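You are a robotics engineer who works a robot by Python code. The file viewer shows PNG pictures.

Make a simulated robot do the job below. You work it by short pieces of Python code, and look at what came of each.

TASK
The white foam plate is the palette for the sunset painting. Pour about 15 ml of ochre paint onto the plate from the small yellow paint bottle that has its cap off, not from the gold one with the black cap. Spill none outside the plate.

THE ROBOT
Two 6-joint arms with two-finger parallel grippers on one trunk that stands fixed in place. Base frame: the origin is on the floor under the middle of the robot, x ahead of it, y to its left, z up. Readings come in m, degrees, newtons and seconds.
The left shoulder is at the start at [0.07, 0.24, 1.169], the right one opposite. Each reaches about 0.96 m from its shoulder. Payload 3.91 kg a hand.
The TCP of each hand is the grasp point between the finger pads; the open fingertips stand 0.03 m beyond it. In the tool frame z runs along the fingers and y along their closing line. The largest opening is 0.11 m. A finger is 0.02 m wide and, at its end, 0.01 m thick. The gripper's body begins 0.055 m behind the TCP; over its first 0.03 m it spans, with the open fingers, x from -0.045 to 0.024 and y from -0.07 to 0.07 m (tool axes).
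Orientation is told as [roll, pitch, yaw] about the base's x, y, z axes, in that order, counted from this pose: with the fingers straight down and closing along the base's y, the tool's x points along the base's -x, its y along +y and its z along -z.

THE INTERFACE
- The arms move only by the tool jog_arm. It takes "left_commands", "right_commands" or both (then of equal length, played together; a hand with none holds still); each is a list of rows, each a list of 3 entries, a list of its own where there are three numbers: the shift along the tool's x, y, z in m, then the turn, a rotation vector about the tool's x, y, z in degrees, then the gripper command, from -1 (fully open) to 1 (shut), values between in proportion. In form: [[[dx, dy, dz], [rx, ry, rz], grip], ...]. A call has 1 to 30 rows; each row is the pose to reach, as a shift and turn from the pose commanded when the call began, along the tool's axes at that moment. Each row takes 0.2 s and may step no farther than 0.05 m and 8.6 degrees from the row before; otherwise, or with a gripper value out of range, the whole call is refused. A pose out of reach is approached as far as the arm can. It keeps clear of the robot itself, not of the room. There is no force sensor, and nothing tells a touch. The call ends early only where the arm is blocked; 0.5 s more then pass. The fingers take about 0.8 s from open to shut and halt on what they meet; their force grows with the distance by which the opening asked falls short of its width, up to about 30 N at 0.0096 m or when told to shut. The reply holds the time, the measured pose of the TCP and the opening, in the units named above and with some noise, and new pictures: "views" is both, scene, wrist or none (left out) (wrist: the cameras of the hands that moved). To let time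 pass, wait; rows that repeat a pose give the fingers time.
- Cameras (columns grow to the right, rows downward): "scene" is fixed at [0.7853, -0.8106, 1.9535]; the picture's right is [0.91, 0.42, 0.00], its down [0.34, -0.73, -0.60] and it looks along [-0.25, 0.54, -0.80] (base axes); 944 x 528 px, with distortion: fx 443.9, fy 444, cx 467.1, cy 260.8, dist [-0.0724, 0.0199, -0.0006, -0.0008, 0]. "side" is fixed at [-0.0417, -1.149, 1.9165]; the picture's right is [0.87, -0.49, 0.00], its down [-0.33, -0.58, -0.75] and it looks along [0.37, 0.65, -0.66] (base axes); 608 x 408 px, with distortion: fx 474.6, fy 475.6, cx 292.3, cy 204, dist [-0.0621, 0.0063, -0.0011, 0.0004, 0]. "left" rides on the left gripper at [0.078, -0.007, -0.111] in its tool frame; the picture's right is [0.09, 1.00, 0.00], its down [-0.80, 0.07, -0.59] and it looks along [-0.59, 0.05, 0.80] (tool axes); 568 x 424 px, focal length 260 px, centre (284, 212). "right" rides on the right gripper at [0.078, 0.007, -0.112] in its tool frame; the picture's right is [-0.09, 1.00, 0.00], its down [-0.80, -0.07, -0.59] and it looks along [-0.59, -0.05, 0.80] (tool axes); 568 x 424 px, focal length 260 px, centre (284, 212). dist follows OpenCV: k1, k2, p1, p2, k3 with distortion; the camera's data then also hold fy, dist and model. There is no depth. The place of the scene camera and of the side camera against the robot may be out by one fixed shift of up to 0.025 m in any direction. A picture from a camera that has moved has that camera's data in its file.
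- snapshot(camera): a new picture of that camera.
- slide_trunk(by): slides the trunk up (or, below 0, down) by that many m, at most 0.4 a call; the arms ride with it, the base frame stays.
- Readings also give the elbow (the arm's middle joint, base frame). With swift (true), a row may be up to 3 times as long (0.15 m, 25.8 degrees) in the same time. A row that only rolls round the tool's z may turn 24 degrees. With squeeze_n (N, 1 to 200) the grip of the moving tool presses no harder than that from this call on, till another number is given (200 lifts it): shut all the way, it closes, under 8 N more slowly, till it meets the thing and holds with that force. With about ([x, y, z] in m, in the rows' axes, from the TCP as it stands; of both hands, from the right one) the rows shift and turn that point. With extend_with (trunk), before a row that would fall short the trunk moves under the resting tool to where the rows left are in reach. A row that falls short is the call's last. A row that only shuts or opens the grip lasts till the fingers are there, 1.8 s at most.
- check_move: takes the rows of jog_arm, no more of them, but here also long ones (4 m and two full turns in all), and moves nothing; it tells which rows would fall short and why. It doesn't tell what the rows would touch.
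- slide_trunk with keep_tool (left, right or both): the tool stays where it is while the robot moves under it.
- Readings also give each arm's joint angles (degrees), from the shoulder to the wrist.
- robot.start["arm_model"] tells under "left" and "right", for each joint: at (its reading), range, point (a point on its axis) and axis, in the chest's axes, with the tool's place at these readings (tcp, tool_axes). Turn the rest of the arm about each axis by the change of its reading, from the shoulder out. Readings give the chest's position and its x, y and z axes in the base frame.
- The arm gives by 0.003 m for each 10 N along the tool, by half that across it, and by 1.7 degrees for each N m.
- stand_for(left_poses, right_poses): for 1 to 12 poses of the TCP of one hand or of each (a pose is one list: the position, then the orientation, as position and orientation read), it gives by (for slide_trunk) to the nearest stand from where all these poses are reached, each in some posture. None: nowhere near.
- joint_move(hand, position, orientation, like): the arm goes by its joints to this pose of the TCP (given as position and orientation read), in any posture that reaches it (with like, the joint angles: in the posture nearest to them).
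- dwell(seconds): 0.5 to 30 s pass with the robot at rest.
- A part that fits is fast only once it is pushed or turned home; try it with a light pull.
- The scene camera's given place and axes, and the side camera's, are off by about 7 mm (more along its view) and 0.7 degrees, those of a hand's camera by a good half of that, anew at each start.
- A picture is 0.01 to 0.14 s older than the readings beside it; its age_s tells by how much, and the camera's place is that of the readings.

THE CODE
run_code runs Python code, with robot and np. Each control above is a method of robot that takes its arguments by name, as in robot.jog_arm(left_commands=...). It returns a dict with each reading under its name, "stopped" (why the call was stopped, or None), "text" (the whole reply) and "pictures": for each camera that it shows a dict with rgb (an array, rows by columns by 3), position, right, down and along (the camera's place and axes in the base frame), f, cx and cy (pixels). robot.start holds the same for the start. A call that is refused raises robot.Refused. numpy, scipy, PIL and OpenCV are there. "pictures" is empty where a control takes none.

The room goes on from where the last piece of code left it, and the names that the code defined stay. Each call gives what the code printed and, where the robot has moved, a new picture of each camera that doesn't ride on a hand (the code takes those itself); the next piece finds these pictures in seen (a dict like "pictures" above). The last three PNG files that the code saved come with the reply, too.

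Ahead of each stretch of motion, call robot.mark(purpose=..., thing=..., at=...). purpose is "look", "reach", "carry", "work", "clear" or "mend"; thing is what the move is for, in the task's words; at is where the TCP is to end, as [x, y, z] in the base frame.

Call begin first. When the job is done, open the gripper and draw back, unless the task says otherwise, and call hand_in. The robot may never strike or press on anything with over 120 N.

Request:
begin()

```text
The code runs in /workdir/runs/start0.
time_s: 0.0
left_position: [0.4401, 0.6195, 1.163]
left_orientation: [0.1, 0.1, 0.0]
left_finger_gap: 0.1099
left_joint angles: [4.3, 112.6, 0.0, 93.1, 112.7, -93.0, 2.9]
left_elbow: [0.0771, 0.6186, 1.3297]
right_position: [0.333, -0.4484, 1.1649]
right_orientation: [0.0, 0.0, 0.0]
right_finger_gap: 0.1099
right_joint angles: [31.6, 96.2, 0.0, 127.0, 114.6, -111.3, 39.8]
right_elbow: [0.0667, -0.6468, 1.2134]
trunk travel left (down, up): [-0.664, 0.276]
chest position: [0.0028, 0.0004, 1.168]
chest axes: [[1.0, 0.0, -0.0016], [0.0, 1.0, -0.0002], [0.0016, 0.0002, 1.0]]
at 0 s; pictures: scene, side
```

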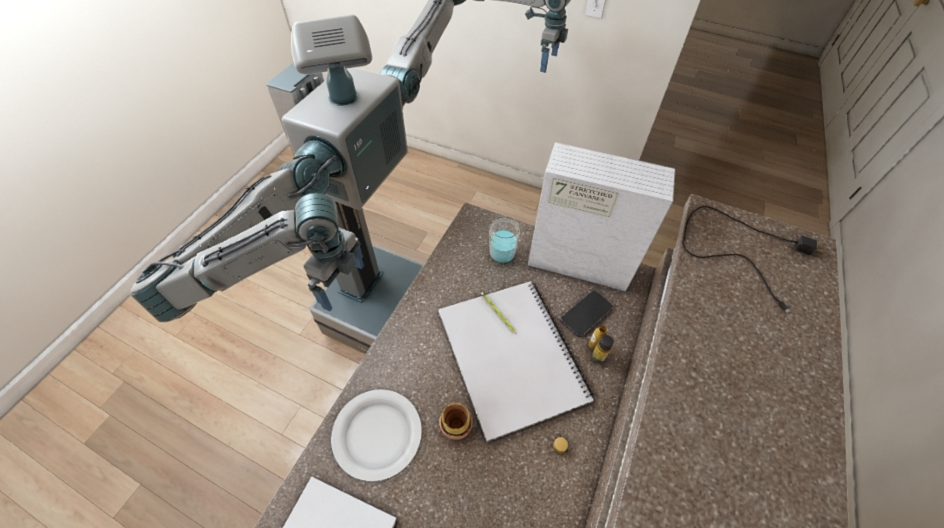

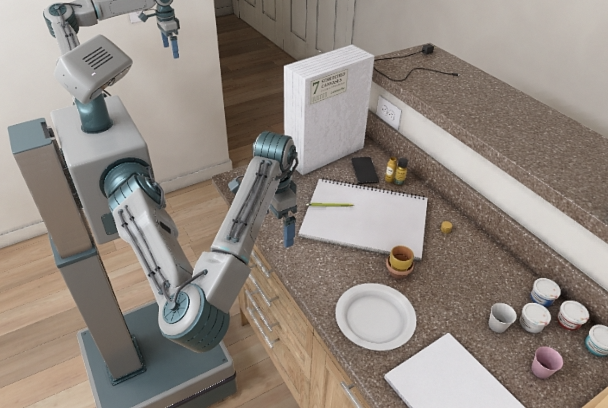

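```python
import cv2, json
from PIL import Image
print(robot.start.keys())
for k,v in robot.start['pictures'].items():
    print(k,{a:(b if a!='rgb' else b.shape) for a,b in v.items()})
print(robot.start['arm_model'])
def crop(p,box,s,name):
    im=Image.fromarray(p['rgb']).crop(box); im=im.resize((im.width*s,im.height*s),Image.BICUBIC); im.save(name)
P=robot.start['pictures']
crop(P['scene'],(550,280,650,380),9,'a.png')
crop(P['side'],(350,130,450,230),9,'b.png')
r=robot.snapshot(camera='right')
print(r.keys(), r['text'])
Image.fromarray(r['pictures']['right']['rgb']).save('c.png')
```

```text
dict_keys(['stopped', 'text', 'time_s', 'left_position', 'left_orientation', 'left_finger_gap', 'left_joint angles', 'left_elbow', 'right_position', 'right_orientation', 'right_finger_gap', 'right_joint angles', 'right_elbow', 'trunk travel left (down, up)', 'chest position', 'chest axes', 'pictures', 'arm_model'])
scene {'position': array([ 0.7853, -0.8106,  1.9535]), 'right': array([0.9083, 0.4183, 0.    ]), 'down': array([ 0.3358, -0.7291, -0.5964]), 'along': array([-0.2495,  0.5417, -0.8027]), 'f': 443.9, 'cx': 467.1, 'cy': 260.8, 'fy': 444.0, 'dist': array([-0.0724,  0.0199, -0.0006, -0.0008,  0.    ]), 'model': 'radial', 'age_s': 0.023, 'rgb': (528, 944, 3)}
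right {'position': array([ 0.255 , -0.4408,  1.2765]), 'right': array([8.580e-02, 9.963e-01, 2.000e-04]), 'down': array([ 0.8015, -0.0692,  0.5939]), 'along': array([ 0.5917, -0.0507, -0.8045]), 'f': 259.6, 'cx': 284.0, 'cy': 212.0, 'age_s': 0.039, 'rgb': (424, 568, 3)}
left {'position': array([0.3623, 0.6114, 1.2756]), 'right': array([-0.0885,  0.996 , -0.0018]), 'down': array([0.8012, 0.0723, 0.5939]), 'along': array([ 0.5918,  0.0511, -0.8045]), 'f': 259.6, 'cx': 284.0, 'cy': 212.0, 'age_s': 0.042, 'rgb': (424, 568, 3)}
side {'position': array([-0.0417, -1.149 ,  1.9165]), 'right': array([ 0.87 , -0.493,  0.   ]), 'down': array([-0.3266, -0.5763, -0.7491]), 'along': array([ 0.3694,  0.6518, -0.6624]), 'f': 474.6, 'cx': 292.3, 'cy': 204.0, 'fy': 475.6, 'dist': array([-0.0621,  0.0063, -0.0011,  0.0004,  0.    ]), 'model': 'radial', 'age_s': 0.036, 'rgb': (408, 608, 3)}
{'left': {'at': [4.27, 112.55, 0.0, 93.12, 112.74, -93.04, 2.87], 'range': [[-66.0, 170.0], [-23.0, 147.0], [0.0, 0.0], [2.0, 144.0], [-164.0, 164.0], [-115.0, 115.0], [-172.0, 172.0]], 'point': [[0.0681, 0.1656, 0.0008], [0.0681, 0.2398, 0.0008], [0.0646, 0.3533, 0.0479], [0.0761, 0.6184, 0.1592], [0.1915, 0.631, 0.1733], [0.4356, 0.6187, 0.1868], [0.4357, 0.6187, 0.1318]], 'axis': [[0.0, -1.0, -0.0002], [0.9971, 0.0, 0.0761], [0.0, 0.0, 0.0], [0.0703, 0.3837, -0.9208], [-0.9972, 0.0503, -0.0552], [-0.0504, -0.9987, -0.0002], [-0.0021, -0.0001, 1.0]], 'slides': [False, False, False, False, False, False, False], 'tcp': [0.436, 0.6187, -0.0032], 'tool_axes': [[-1.0, 0.0003, -0.0021], [0.0003, 1.0, 0.0001], [0.0021, 0.0001, -1.0]]}, 'right': {'at': [31.61, 96.19, 0.0, 126.97, 114.62, -111.29, 39.84], 'range': [[-66.0, 170.0], [-23.0, 147.0], [0.0, 0.0], [2.0, 144.0], [-164.0, 164.0], [-115.0, 115.0], [-172.0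, 172.0]], 'point': [[0.0681, -0.166, 0.0008], [0.0681, -0.2402, 0.0007], [0.0612, -0.3625, 0.012], [0.0619, -0.6479, 0.0488], [0.1535, -0.5949, 0.0986], [0.3282, -0.4485, 0.1879], [0.3283, -0.4485, 0.1329]], 'axis': [[0.0, -1.0, -0.0002], [-0.8508, 0.0001, -0.5255], [0.0, 0.0, 0.0], [-0.5225, 0.1077, 0.8458], [0.7138, 0.5978, 0.3648], [0.6416, -0.767, 0.0016], [0.0024, 0.0, -1.0]], 'slides': [False, False, False, False, False, False, False], 'tcp': [0.3287, -0.4485, -0.0021], 'tool_axes': [[-1.0, -0.0012, -0.0024], [-0.0012, 1.0, 0.0], [0.0024, 0.0, -1.0]]}}
dict_keys(['stopped', 'text', 'taken', 'pictures']) taken
at 0 s; pictures: a.png, b.png, c.png
```

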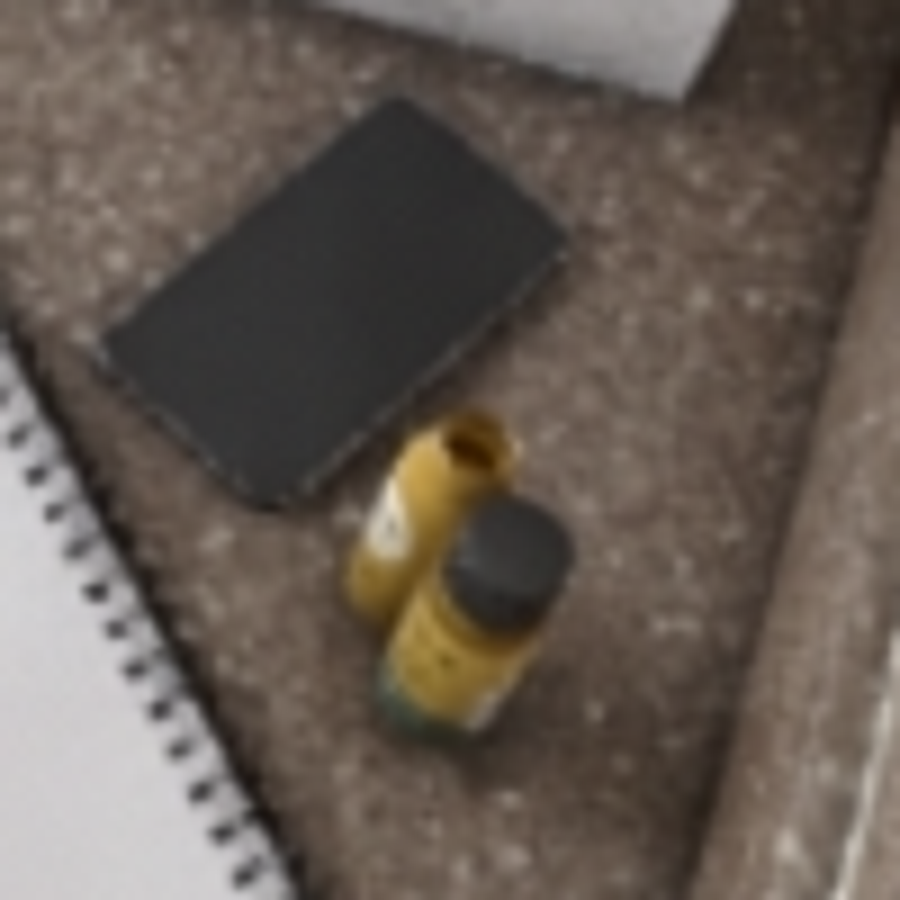

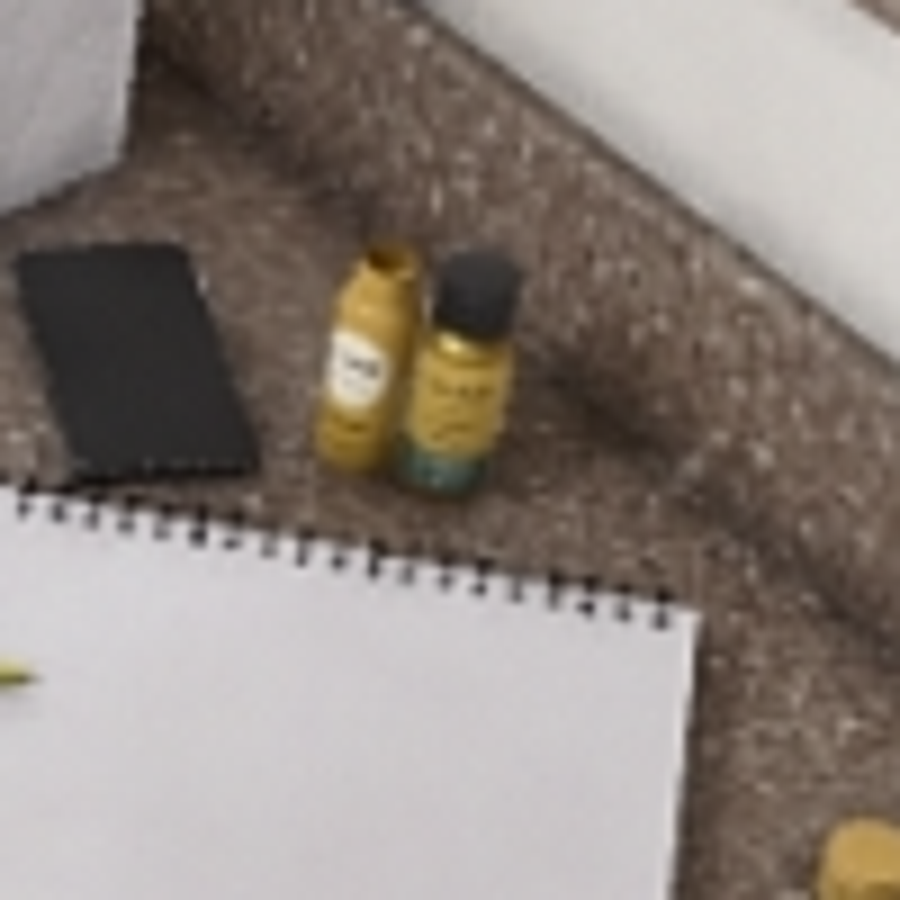

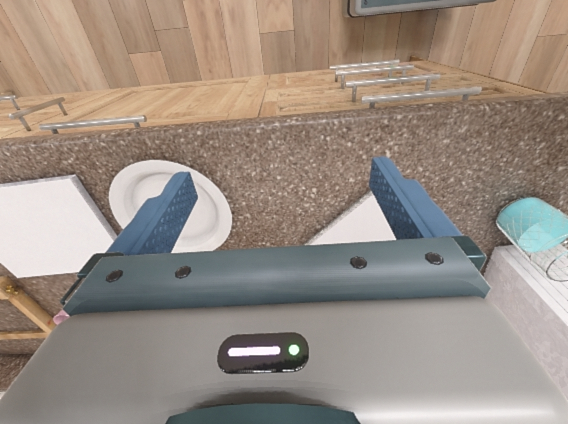

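```python
def ray(p,u,v):
    K=np.array([[p['f'],0,p['cx']],[0,p.get('fy',p['f']),p['cy']],[0,0,1]])
    d=np.array(p.get('dist',np.zeros(5)),float)
    xy=cv2.undistortPoints(np.array([[[u,v]]],float),K,d)[0,0]
    r=xy[0]*np.array(p['right'])+xy[1]*np.array(p['down'])+np.array(p['along'])
    return np.array(p['position']),r/np.linalg.norm(r)
def tri(*obs):
    A=np.zeros((3,3));b=np.zeros(3);R=[]
    for p,u,v in obs:
        o,d=ray(p,u,v);M=np.eye(3)-np.outer(d,d);A+=M;b+=M@o;R.append((o,M))
    x=np.linalg.solve(A,b)
    return x.round(4),[round(float(np.linalg.norm(M@(x-o))),4) for o,M in R]
def onz(p,u,v,z):
    o,d=ray(p,u,v);return (o+d*(z-o[2])/d[2]).round(4)
def proj(p,X):
    X=np.atleast_2d(X)-np.array(p['position'])
    c=np.stack([X@np.array(p['right']),X@np.array(p['down']),X@np.array(p['along'])],1)
    K=np.array([[p['f'],0,p['cx']],[0,p.get('fy',p['f']),p['cy']],[0,0,1]])
    return cv2.projectPoints(c,np.zeros(3),np.zeros(3),K,np.array(p.get('dist',np.zeros(5)),float))[0][:,0]
S,D=P['scene'],P['side']
def cs(x,y): return (S,550+x/9-.5,280+y/9-.5)
def cd(x,y): return (D,350+x/9-.5,130+y/9-.5)
print('mouth',tri(cs(475,442),cd(391,261)))
print('blackcap',tri(cs(517,545),cd(484,272)))
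print('phone corners',tri(cs(398,95),cd(18,248)),tri(cs(568,240),cd(183,243)),tri(cs(270,510),cd(257,465)),tri(cs(100,350),cd(78,475)))
print('pad',tri((S,593,400),(D,427,197.5)),tri((S,487,441),(D,422,259)),tri((S,439,309),(D,299,235)),tri((S,531,282),(D,319,179)))
print('plate',tri((S,376.5,435),(D,375.5,316.5)))
print('cap',tri((S,561,443),(D,447,225)))
print('pot',tri((S,455,416),(D,402,254)))
print('canvas corner',tri((S,311,477),(D,385,376)),tri((S,395,517),(D,449,333)))
crop(S,(300,360,600,528),4,'a.png')
crop(D,(280,160,608,408),4,'b.png')
crop(S,(420,120,720,360),4,'c.png')
```

```text
mouth (array([ 0.8721, -0.2113,  0.995 ]), [0.0015, 0.0015])
blackcap (array([ 0.8895, -0.2415,  1.003 ]), [0.0016, 0.0016])
phone corners (array([ 0.826 , -0.0517,  0.9157]), [0.0026, 0.0026]) (array([ 0.8876, -0.0793,  0.9134]), [0.0029, 0.0029]) (array([ 0.8302, -0.2036,  0.9098]), [0.0026, 0.0026]) (array([ 0.7687, -0.1734,  0.9087]), [0.0019, 0.0019])
pad (array([ 0.9076, -0.3601,  0.9212]), [0.0029, 0.0029]) (array([ 0.716 , -0.5529,  0.921 ]), [0.0005, 0.0005]) (array([ 0.4638, -0.2933,  0.9183]), [0.0028, 0.0028]) (array([ 0.6569, -0.1015,  0.917 ]), [0.0017, 0.0017])
plate (array([ 0.484 , -0.6458,  0.9242]), [0.0016, 0.0016])
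cap (array([ 0.8688, -0.4898,  0.9272]), [0.0011, 0.0011])
pot (array([ 0.6355, -0.5483,  0.9811]), [0.0004, 0.0004])
canvas corner (array([ 0.4039, -0.7857,  0.9268]), [0.0002, 0.0002]) (array([ 0.6066, -0.7749,  0.9294]), [0.0002, 0.0002])
at 0 s; pictures: a.png, b.png, c.png
```

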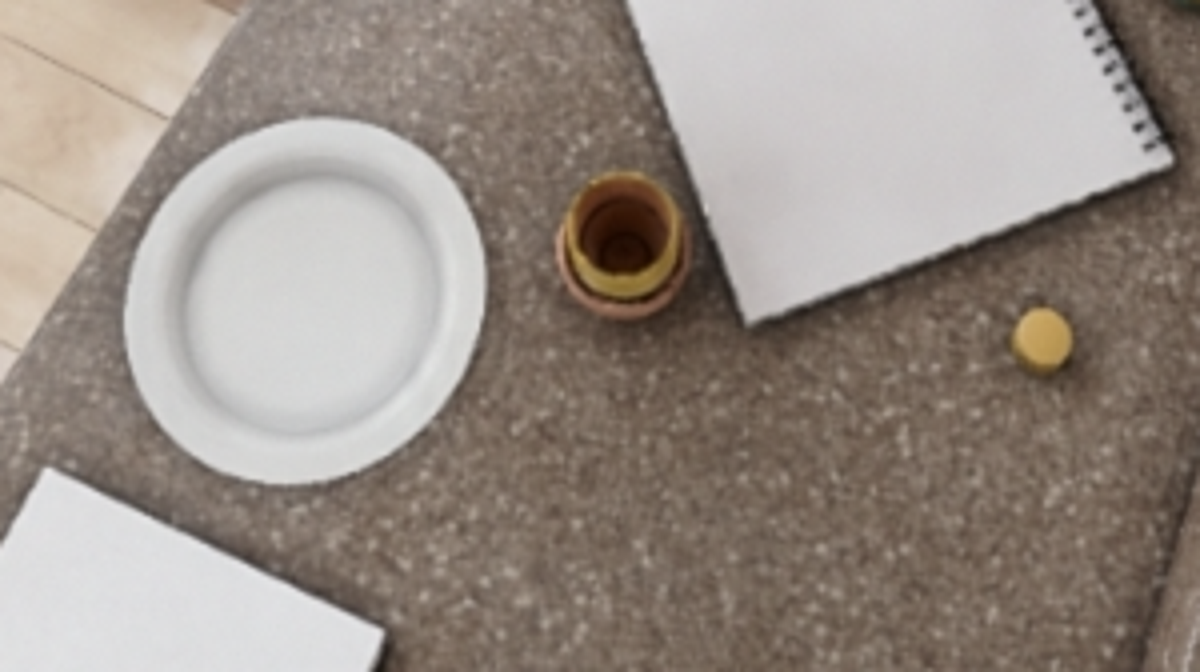

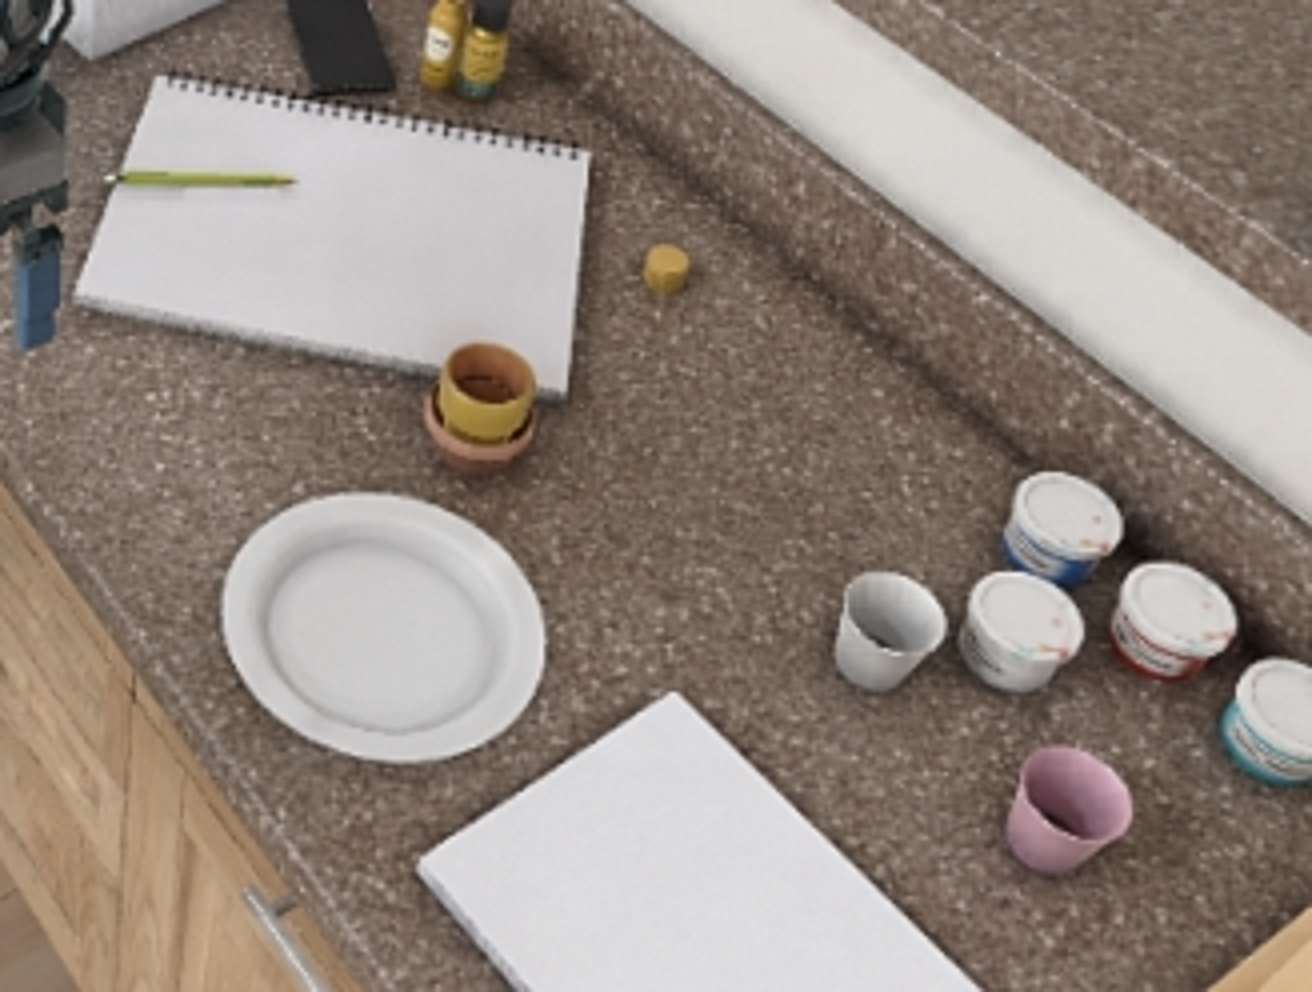

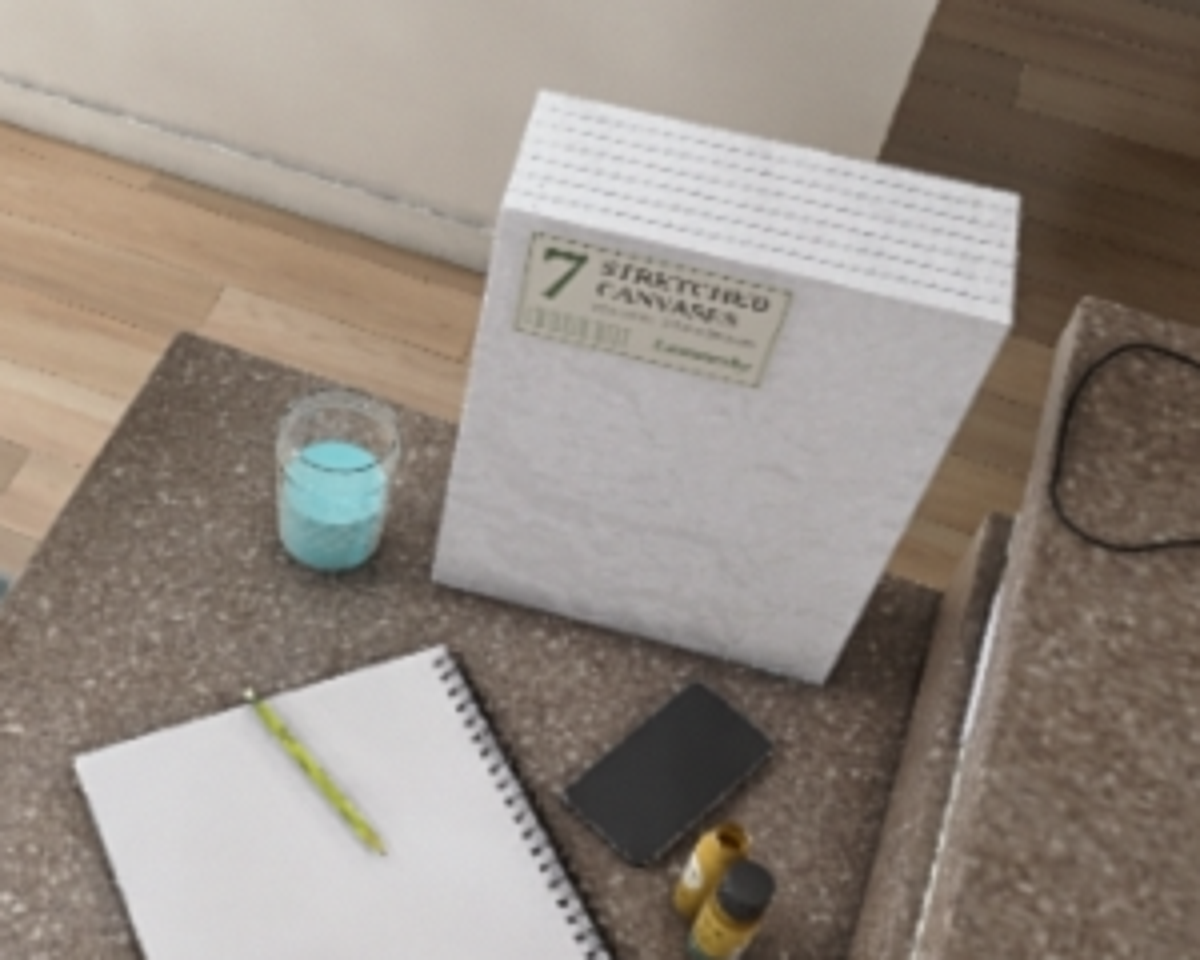

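```python
from PIL import ImageDraw
def cropm(p,box,s,pts,name=None):
    im=Image.fromarray(p['rgb']).crop(box); im=im.resize((im.width*s,im.height*s),Image.BICUBIC)
    d=ImageDraw.Draw(im)
    if len(pts):
        for u,v in proj(p,np.array(pts)):
            x,y=(u+.5-box[0])*s,(v+.5-box[1])*s
            d.ellipse((x-2,y-2,x+2,y+2),fill=(255,0,0))
    if name: im.save(name)
    return im
def tips(t):
    return [np.array(t)+[dx,sy*dy,-0.03] for dx in(-.01,.01) for sy in(-1,1) for dy in (.055,.065)]
tr=tips(robot.start['right_position']);tl=tips(robot.start['left_position'])
ims=[cropm(S,(295,235,375,315),8,tr),cropm(D,(250,180,330,260),8,tr),cropm(S,(510,5,590,85),8,tl),cropm(D,(130,0,210,80),8,tl)]
W=Image.new('RGB',(1280,1280))
for i,im in enumerate(ims): W.paste(im,((i%2)*640,(i//2)*640))
W.save('a.png')
print('pack top', tri((S,545.5,171),(D,298,83)),tri((S,672.5,200),(D,374,56)),tri((S,555,143),(D,284,66)))
print('pack bottom', tri((S,528.5,265),(D,302,174)),tri((S,626,290.5),(D,364,147)))
print('glass',onz(S,502.5,253,0.905))
print('back',onz(S,633,360,0.905),onz(S,655,268,0.905),onz(D,480,235,.905))
Rr=robot.start['pictures']['right']
crop(Rr,(80,130,280,280),6,'b.png')
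crop(Rr,(280,130,480,280),6,'c.png')
```

```text
pack top (array([ 0.622 , -0.0126,  1.2415]), [0.0003, 0.0003]) (array([ 0.9118, -0.0042,  1.2617]), [0.0008, 0.0008]) (array([0.6167, 0.0655, 1.2659]), [0.0004, 0.0004])
pack bottom (array([ 0.628 , -0.0391,  0.906 ]), [0.0029, 0.0029]) (array([ 0.9114, -0.0099,  0.9064]), [0.001, 0.001])
glass [ 0.5432 -0.0325  0.905 ]
back [ 0.9766 -0.2125  0.905 ] [0.9735 0.1045 0.905 ] [ 0.9463 -0.5566  0.905 ]
at 0 s; pictures: a.png, b.png, c.png
```

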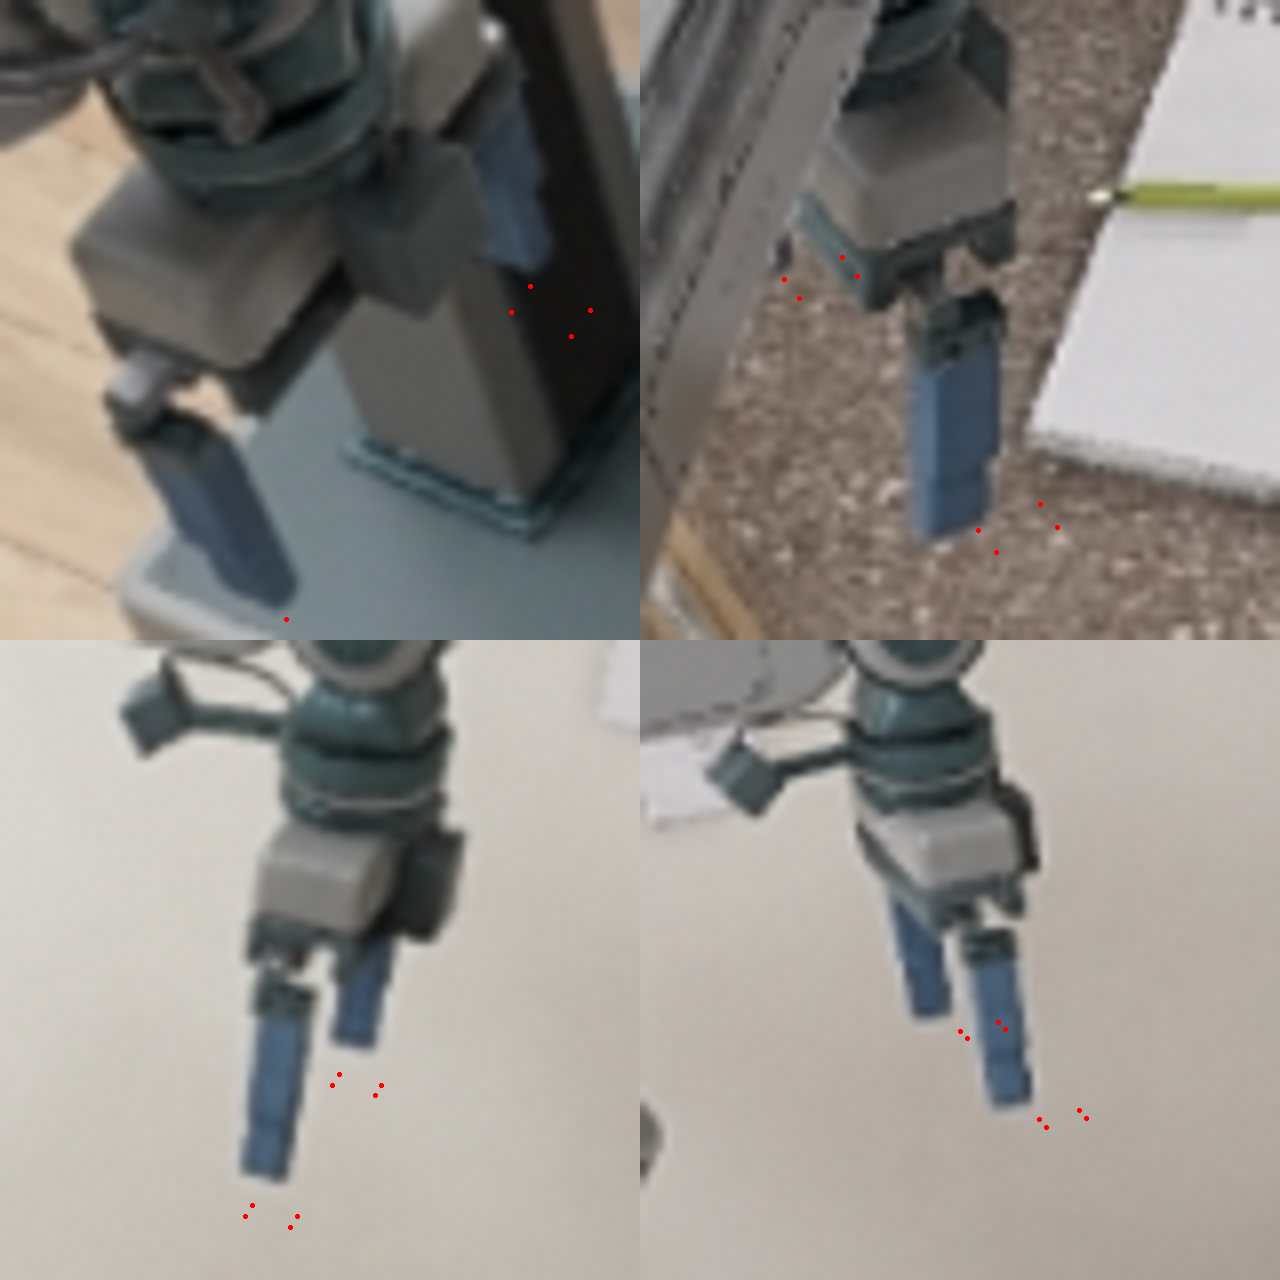

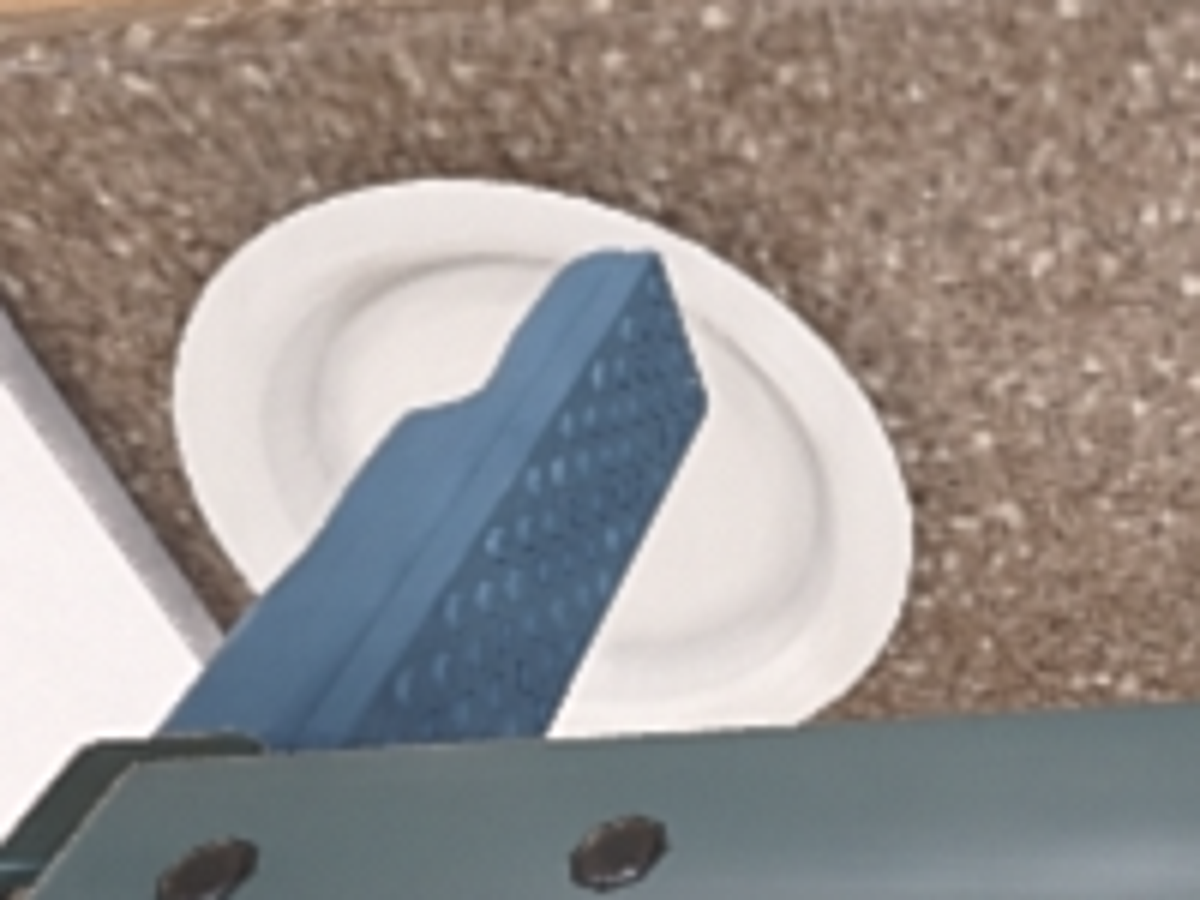

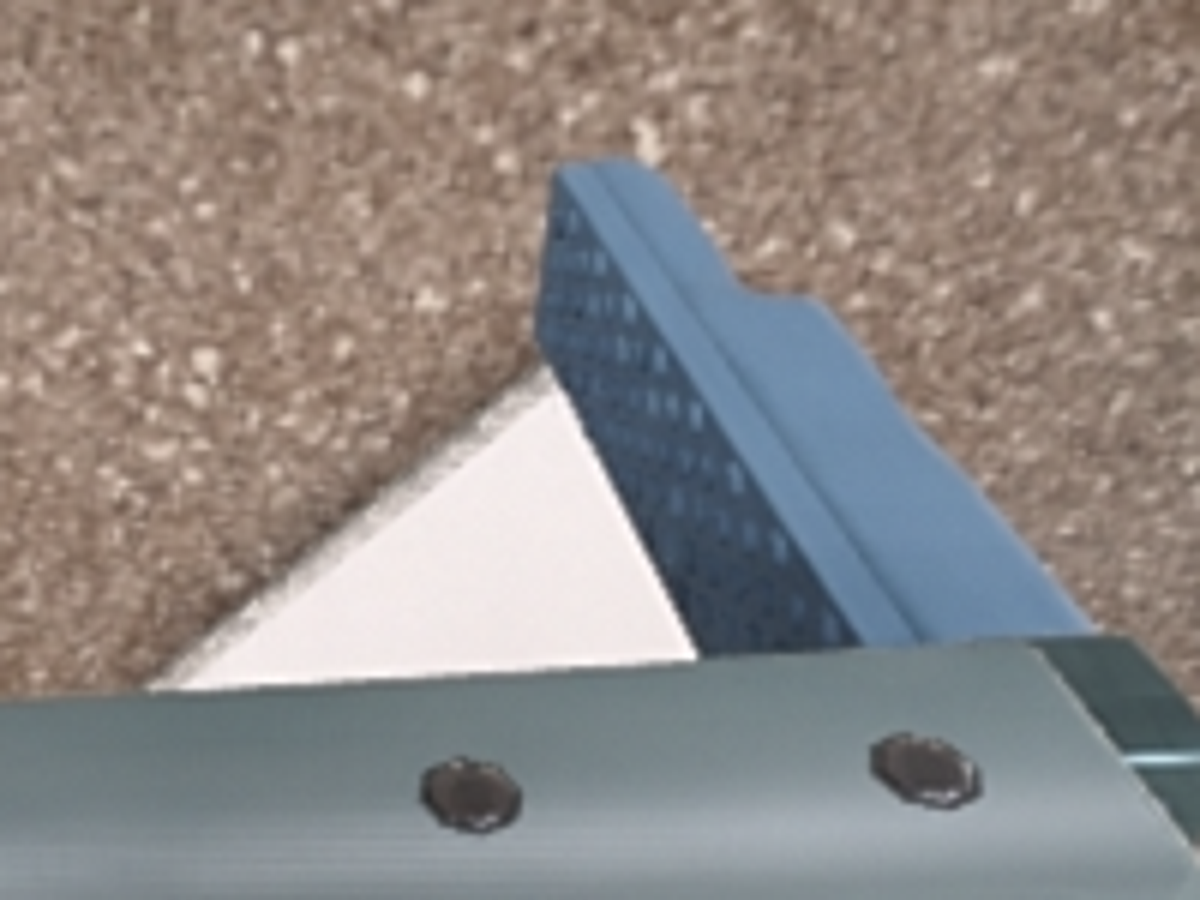

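```python
from scipy.spatial.transform import Rotation as Rot
from scipy.optimize import least_squares
def o8(p,bx,by,x,y): return (p,bx+x/8-.5,by+y/8-.5)
a=tri(o8(S,295,235,268,592),o8(D,250,180,315,525)); print(a, a[0]-np.array([.333,-.4484-.06,1.135]))
a=tri(o8(S,510,5,265,532),o8(D,130,0,372,462)); print(a, a[0]-np.array([.4401,.6195-.06,1.133]))
a=tri(o8(S,510,5,354,402),o8(D,130,0,291,374)); print(a, a[0]-np.array([.4401,.6195+.06,1.133]))
# hand cam finger check
R0=np.diag([-1.,1,-1])
def Rof(o): return Rot.from_euler('xyz',o,degrees=True).as_matrix()@R0
def ori(R): return Rot.from_matrix(R@R0.T).as_euler('xyz',degrees=True)
t=np.array(robot.start['right_position']);Rt=Rof(robot.start['right_orientation'])
for sy in(-1,1):
    for sx in (1,-1): print(sy,sx,proj(Rr,t+Rt@np.array([.01*sx,.055*sy,.03])))
print('obs',80+658/6-.5,130+252/6-.5,80+708/6-.5,130+408/6-.5,280+556/6-.5,130+168/6-.5,280+535/6-.5,130+335/6-.5)
# plate rim from hand cam
rim=[(175,400),(200,310),(300,212),(450,179),(600,205),(760,285),(870,405),(912,530),(885,640),(820,712),(200,505),(245,585)]
def circ(pts):
    pts=np.array(pts)[:,:2];A=np.c_[2*pts,np.ones(len(pts))];s=np.linalg.lstsq(A,(pts**2).sum(1),rcond=None)[0]
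    r=np.sqrt(s[2]+s[0]**2+s[1]**2);return s[:2].round(4),round(r,4),np.std(np.linalg.norm(pts-s[:2],axis=1)).round(4)
rimS=[(124,315),(160,200),(320,117),(440,165),(487,285),(430,420),(290,486),(170,435)]
rimD=[(222,615),(270,522),(370,492),(490,535),(546,640),(500,730),(400,762),(280,722)]
for z in (.90,.91,.92,.93):
    print(z,circ([onz(Rr,80+x/6-.5,130+y/6-.5,z) for x,y in rim]),circ([onz(S,300+x/4-.5,360+y/4-.5,z) for x,y in rimS]),circ([onz(D,280+x/4-.5,160+y/4-.5,z) for x,y in rimD]))
```

```text
(array([ 0.3163, -0.5007,  1.1389]), [0.0007, 0.0007]) [-0.0167  0.0077  0.0039]
(array([0.4259, 0.5934, 1.1321]), [0.0002, 0.0002]) [-0.0142  0.0339 -0.0009]
(array([0.4259, 0.721 , 1.1298]), [0.0001, 0.0001]) [-0.0142  0.0415 -0.0032]
-1 1 [[190.66822258 170.31539334]]
-1 -1 [[199.83088617 197.83174812]]
1 1 [[374.72029123 155.76148374]]
1 -1 [[370.88060162 185.26880606]]
obs 189.16666666666669 171.5 197.5 197.5 372.1666666666667 157.5 368.6666666666667 185.33333333333334
0.9 (array([ 0.5201, -0.6674]), np.float64(0.1074), np.float64(0.0007)) (array([ 0.4727, -0.6386]), np.float64(0.1053), np.float64(0.0008)) (array([ 0.5   , -0.6259]), np.float64(0.1039), np.float64(0.0008))
0.91 (array([ 0.513 , -0.6614]), np.float64(0.1046), np.float64(0.0007)) (array([ 0.4757, -0.6402]), np.float64(0.1043), np.float64(0.0008)) (array([ 0.4947, -0.631 ]), np.float64(0.1029), np.float64(0.0008))
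0.92 (array([ 0.506 , -0.6554]), np.float64(0.1017), np.float64(0.0007)) (array([ 0.4786, -0.6419]), np.float64(0.1033), np.float64(0.0008)) (array([ 0.4894, -0.6362]), np.float64(0.1018), np.float64(0.0008))
0.93 (array([ 0.499 , -0.6494]), np.float64(0.0989), np.float64(0.0007)) (array([ 0.4816, -0.6435]), np.float64(0.1023), np.float64(0.0008)) (array([ 0.484 , -0.6413]), np.float64(0.1008), np.float64(0.0008))
at 0 s; pictures: none, as the robot has not moved
```

```python
M=robot.start['arm_model']['right']
at=np.array(M['at']);rng=np.array(M['range']);pt=np.array(M['point']);ax=np.array(M['axis'])
idx=[0,1,3,4,5,6]
def fk(q,chest=np.array([.0028,.0004,1.168])):
    R=np.eye(3);t=np.zeros(3);pts={}
    for i in idx:
        pts[i]=R@pt[i]+t+chest
        a=ax[i]/np.linalg.norm(ax[i]);Ri=Rot.from_rotvec(a*np.radians(q[i]-at[i])).as_matrix()
        t=R@(pt[i]-Ri@pt[i])+t;R=R@Ri
    return R@np.array(M['tcp'])+t+chest,R@np.array(M['tool_axes']).T,pts
def ik(p,R,q0,dz=0):
    ch=np.array([.0028,.0004,1.168+dz])
    def f(x):
        q=np.zeros(7);q[idx]=x;pp,RR,_=fk(q,ch)
        return np.r_[pp-p,0.2*Rot.from_matrix(RR@R.T).as_rotvec()]
    s=least_squares(f,np.clip(np.array(q0)[idx],rng[idx,0]+.01,rng[idx,1]-.01),bounds=(rng[idx,0],rng[idx,1]))
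    q=np.zeros(7);q[idx]=s.x
    return q,np.linalg.norm(s.fun),fk(q,ch)[2]
def Rg(psi,al,up=True):
    ps,a=np.radians([psi,al]);h=np.array([np.cos(ps),np.sin(ps),0]);Z=np.array([0,0,1.])
    z=h*np.cos(a)-Z*np.sin(a);x=h*np.sin(a)+Z*np.cos(a)
    if not up:x=-x
    return np.c_[x,np.cross(z,x),z]
np.set_printoptions(suppress=True,precision=4,linewidth=160)
B=np.array([.888,-.225,.95]);PL=np.array([.50,-.652,.907])
for dz in(0,.1,.2):
  for psi,al in[(-60,35),(-50,35),(-45,35),(-45,45)]:
    R=Rg(psi,al);q,e,pp=ik(B-R[:,2]*.012,R,[60,60,0,40,60,-90,-90],dz)
    print(dz,psi,al,q.round(0),round(e,4),pp[3].round(3),pp[5].round(3))
print('pour')
for dz in(0,.1,.2):
 for psi in (-50,-20,0):
  q=np.array([30,60,0,100,60,-60,-90.])
  for al in(35,80,110,125,140):
    R=Rg(psi,al);q,e,pp=ik(PL+[0,0,.065]-R[:,0]*.04,R,q,dz)
    print(dz,psi,al,q.round(0),round(e,4),pp[3].round(3),pp[5].round(3))
```

```text
0 -60 35 [  69.  -12.    0.   27.  -57.  -79. -107.] 0.0 [ 0.452 -0.152  1.044] [ 0.805 -0.082  1.066]
0 -50 35 [  61.  -12.    0.   43.  -53.  -75. -121.] 0.0 [ 0.433 -0.155  0.994] [ 0.782 -0.098  1.066]
0 -45 35 [  59.  -11.    0.   48.  -49.  -73. -127.] 0.0 [ 0.425 -0.159  0.978] [ 0.771 -0.108  1.066]
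0 -45 45 [  63.  -10.    0.   44.  -39.  -78. -130.] 0.0 [ 0.441 -0.17   1.004] [ 0.787 -0.124  1.093]
0.1 -60 35 [ 72. -12.   0.   6. -61. -67. -90.] 0.0052 [ 0.459 -0.157  1.161] [ 0.799 -0.084  1.067]
0.1 -50 35 [  59.  -11.    0.   31.  -56.  -66. -109.] 0.0 [ 0.427 -0.16   1.08 ] [ 0.782 -0.098  1.066]
0.1 -45 35 [  56.  -11.    0.   38.  -53.  -64. -117.] 0.0 [ 0.415 -0.163  1.058] [ 0.771 -0.108  1.066]
0.1 -45 45 [  59.   -9.    0.   35.  -42.  -69. -122.] 0.0 [ 0.43  -0.174  1.081] [ 0.787 -0.124  1.093]
0.2 -60 35 [ 64. -11.   0.   6. -64. -59. -84.] 0.0299 [ 0.443 -0.164  1.213] [ 0.77  -0.097  1.077]
0.2 -50 35 [ 64. -10.   0.   6. -65. -53. -89.] 0.0113 [ 0.442 -0.168  1.21 ] [ 0.769 -0.104  1.07 ]
0.2 -45 35 [ 64. -10.   0.   6. -65. -50. -92.] 0.0024 [ 0.442 -0.17   1.208] [ 0.768 -0.109  1.067]
0.2 -45 45 [  66.   -9.    0.    6.  -50.  -52. -103.] 0.004 [ 0.45  -0.179  1.222] [ 0.782 -0.126  1.094]
pour
0 -50 35 [-21.  90.   0. 117.  22. -72. -81.] 0.0124 [ 0.09  -0.65   1.162] [ 0.399 -0.506  1.044]
0 -50 80 [ -12.  100.    0.  101.   89.  -71. -117.] 0.0 [ 0.106 -0.643  1.236] [ 0.454 -0.597  1.152]
0 -50 110 [ -35.  120.    0.   79.  139.  -78. -146.] 0.0 [ 0.205 -0.594  1.326] [ 0.518 -0.673  1.164]
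0 -50 125 [ -47.  126.    0.   65.  155.  -92. -157.] 0.0 [ 0.26  -0.573  1.317] [ 0.549 -0.71   1.151]
0 -50 140 [ -58.  129.    0.   54.  164. -107. -164.] 0.0128 [ 0.3   -0.558  1.291] [ 0.571 -0.735  1.132]
0 -20 35 [-23.  90.   0. 111.  22. -53. -99.] 0.0738 [ 0.089 -0.65   1.161] [ 0.406 -0.537  1.03 ]
0 -20 80 [  -2.   90.    0.   97.   85.  -81. -153.] 0.0134 [ 0.091 -0.65   1.168] [ 0.45  -0.626  1.153]
0 -20 110 [ -36.  122.    0.   79.  131.  -80. -172.] 0.0 [ 0.216 -0.587  1.333] [ 0.526 -0.661  1.164]
0 -20 125 [ -44.  128.    0.   72.  139.  -90. -172.] 0.0232 [ 0.262 -0.563  1.336] [ 0.558 -0.664  1.157]
0 -20 140 [ -53.  133.    0.   64.  146. -103. -172.] 0.0455 [ 0.305 -0.542  1.319] [ 0.589 -0.671  1.139]
0 0 35 [ -18.   90.    0.   93.   83.  -28. -172.] 0.0989 [ 0.09  -0.65   1.163] [ 0.432 -0.65   1.049]
0 0 80 [  -3.   91.    0.   95.   88.  -80. -172.] 0.0215 [ 0.091 -0.65   1.174] [ 0.451 -0.639  1.153]
0 0 110 [ -29.  118.    0.   89.  113.  -78. -172.] 0.0391 [ 0.183 -0.6    1.33 ] [ 0.504 -0.622  1.166]
0 0 125 [ -39.  127.    0.   84.  122.  -85. -172.] 0.059 [ 0.241 -0.566  1.351] [ 0.542 -0.612  1.157]
0 0 140 [ -47.  134.    0.   77.  128.  -94. -172.] 0.0787 [ 0.292 -0.536  1.346] [ 0.578 -0.608  1.138]
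0.1 -50 35 [-17.  66.   0. 111.   7. -69. -96.] 0.0 [ 0.043 -0.615  1.103] [ 0.385 -0.515  1.048]
0.1 -50 80 [   2.   70.    0.   98.   62.  -89. -123.] 0.0 [ 0.095 -0.626  1.132] [ 0.454 -0.597  1.152]
0.1 -50 110 [  19.   61.    0.   79.   73. -115. -134.] 0.0142 [ 0.156 -0.598  1.087] [ 0.5   -0.673  1.164]
0.1 -50 125 [  18.   63.    0.   75.   85. -115. -133.] 0.0487 [ 0.149 -0.605  1.097] [ 0.49  -0.705  1.157]
0.1 -50 140 [  17.   64.    0.   72.   97. -115. -129.] 0.084 [ 0.141 -0.609  1.104] [ 0.479 -0.729  1.145]
0.1 -20 35 [-40.  90.   0. 106.  -7. -36. -71.] 0.0302 [ 0.086 -0.65   1.256] [ 0.354 -0.573  1.028]
0.1 -20 80 [ -18.   90.    0.   97.   83.  -63. -151.] 0.0003 [ 0.09  -0.65   1.263] [ 0.432 -0.627  1.152]
0.1 -20 110 [ -50.  124.    0.   79.  134.  -66. -172.] 0.0084 [ 0.257 -0.581  1.401] [ 0.521 -0.654  1.166]
0.1 -20 125 [ -57.  130.    0.   72.  142.  -78. -172.] 0.0324 [ 0.301 -0.555  1.396] [ 0.555 -0.654  1.161]
0.1 -20 140 [ -65.  135.    0.   63.  149.  -92. -172.] 0.0554 [ 0.34  -0.532  1.373] [ 0.588 -0.661  1.146]
0.1 0 35 [ -42.   90.    0.   91.   82.    9. -172.] 0.0469 [ 0.084 -0.65   1.254] [ 0.352 -0.663  1.013]
0.1 0 80 [ -21.   92.    0.   94.   88.  -60. -172.] 0.0108 [ 0.096 -0.65   1.278] [ 0.433 -0.641  1.151]
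0.1 0 110 [ -45.  122.    0.   88.  115.  -63. -172.] 0.0396 [ 0.236 -0.589  1.408] [ 0.504 -0.618  1.168]
0.1 0 125 [ -52.  130.    0.   83.  123.  -72. -172.] 0.0596 [ 0.29  -0.555  1.414] [ 0.542 -0.606  1.16 ]
0.1 0 140 [ -60.  136.    0.   76.  129.  -83. -172.] 0.0802 [ 0.336 -0.524  1.401] [ 0.577 -0.598  1.143]
0.2 -50 35 [ -13.   49.    0.  100.   -5.  -60. -105.] 0.0 [ 0.03  -0.548  1.1  ] [ 0.385 -0.515  1.048]
0.2 -50 80 [   0.   58.    0.   92.   51.  -85. -128.] 0.0 [ 0.093 -0.589  1.154] [ 0.454 -0.597  1.152]
0.2 -50 110 [  20.   52.    0.   70.   60. -113. -143.] 0.0 [ 0.176 -0.561  1.136] [ 0.518 -0.673  1.164]
0.2 -50 125 [  22.   52.    0.   63.   68. -115. -144.] 0.0332 [ 0.183 -0.564  1.142] [ 0.513 -0.706  1.155]
0.2 -50 140 [  21.   53.    0.   59.   78. -115. -141.] 0.0736 [ 0.177 -0.569  1.148] [ 0.5   -0.73   1.144]
0.2 -20 35 [ -28.   65.    0.   97.    3.  -25. -107.] 0.0 [ 0.009 -0.612  1.206] [ 0.332 -0.591  1.048]
0.2 -20 80 [  -6.   65.    0.   90.   61.  -75. -159.] 0.0 [ 0.074 -0.611  1.194] [ 0.432 -0.627  1.152]
0.2 -20 110 [  19.   51.    0.   72.   51. -115. -172.] 0.0086 [ 0.171 -0.561  1.133] [ 0.516 -0.66   1.165]
0.2 -20 125 [  18.   52.    0.   70.   55. -115. -172.] 0.0583 [ 0.169 -0.565  1.138] [ 0.51  -0.678  1.16 ]
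0.2 -20 140 [  18.   53.    0.   67.   59. -115. -172.] 0.1089 [ 0.168 -0.567  1.141] [ 0.506 -0.694  1.153]
0.2 0 35 [ -32.   71.    0.   90.   63.   -3. -172.] 0.0033 [ 0.018 -0.627  1.244] [ 0.321 -0.648  1.049]
0.2 0 80 [ -55.  112.    0.   90.  104.  -25. -172.] 0.0127 [ 0.207 -0.62   1.441] [ 0.422 -0.638  1.152]
0.2 0 110 [ -62.  128.    0.   84.  120.  -47. -172.] 0.0456 [ 0.303 -0.563  1.469] [ 0.501 -0.609  1.17 ]
0.2 0 125 [ -66.  134.    0.   80.  126.  -58. -172.] 0.066 [ 0.337 -0.536  1.466] [ 0.533 -0.597  1.169]
0.2 0 140 [ -66.  136.    0.   78.  128.  -68. -172.] 0.0924 [ 0.347 -0.526  1.47 ] [ 0.55  -0.591  1.179]
at 0 s; pictures: none, as the robot has not moved
```

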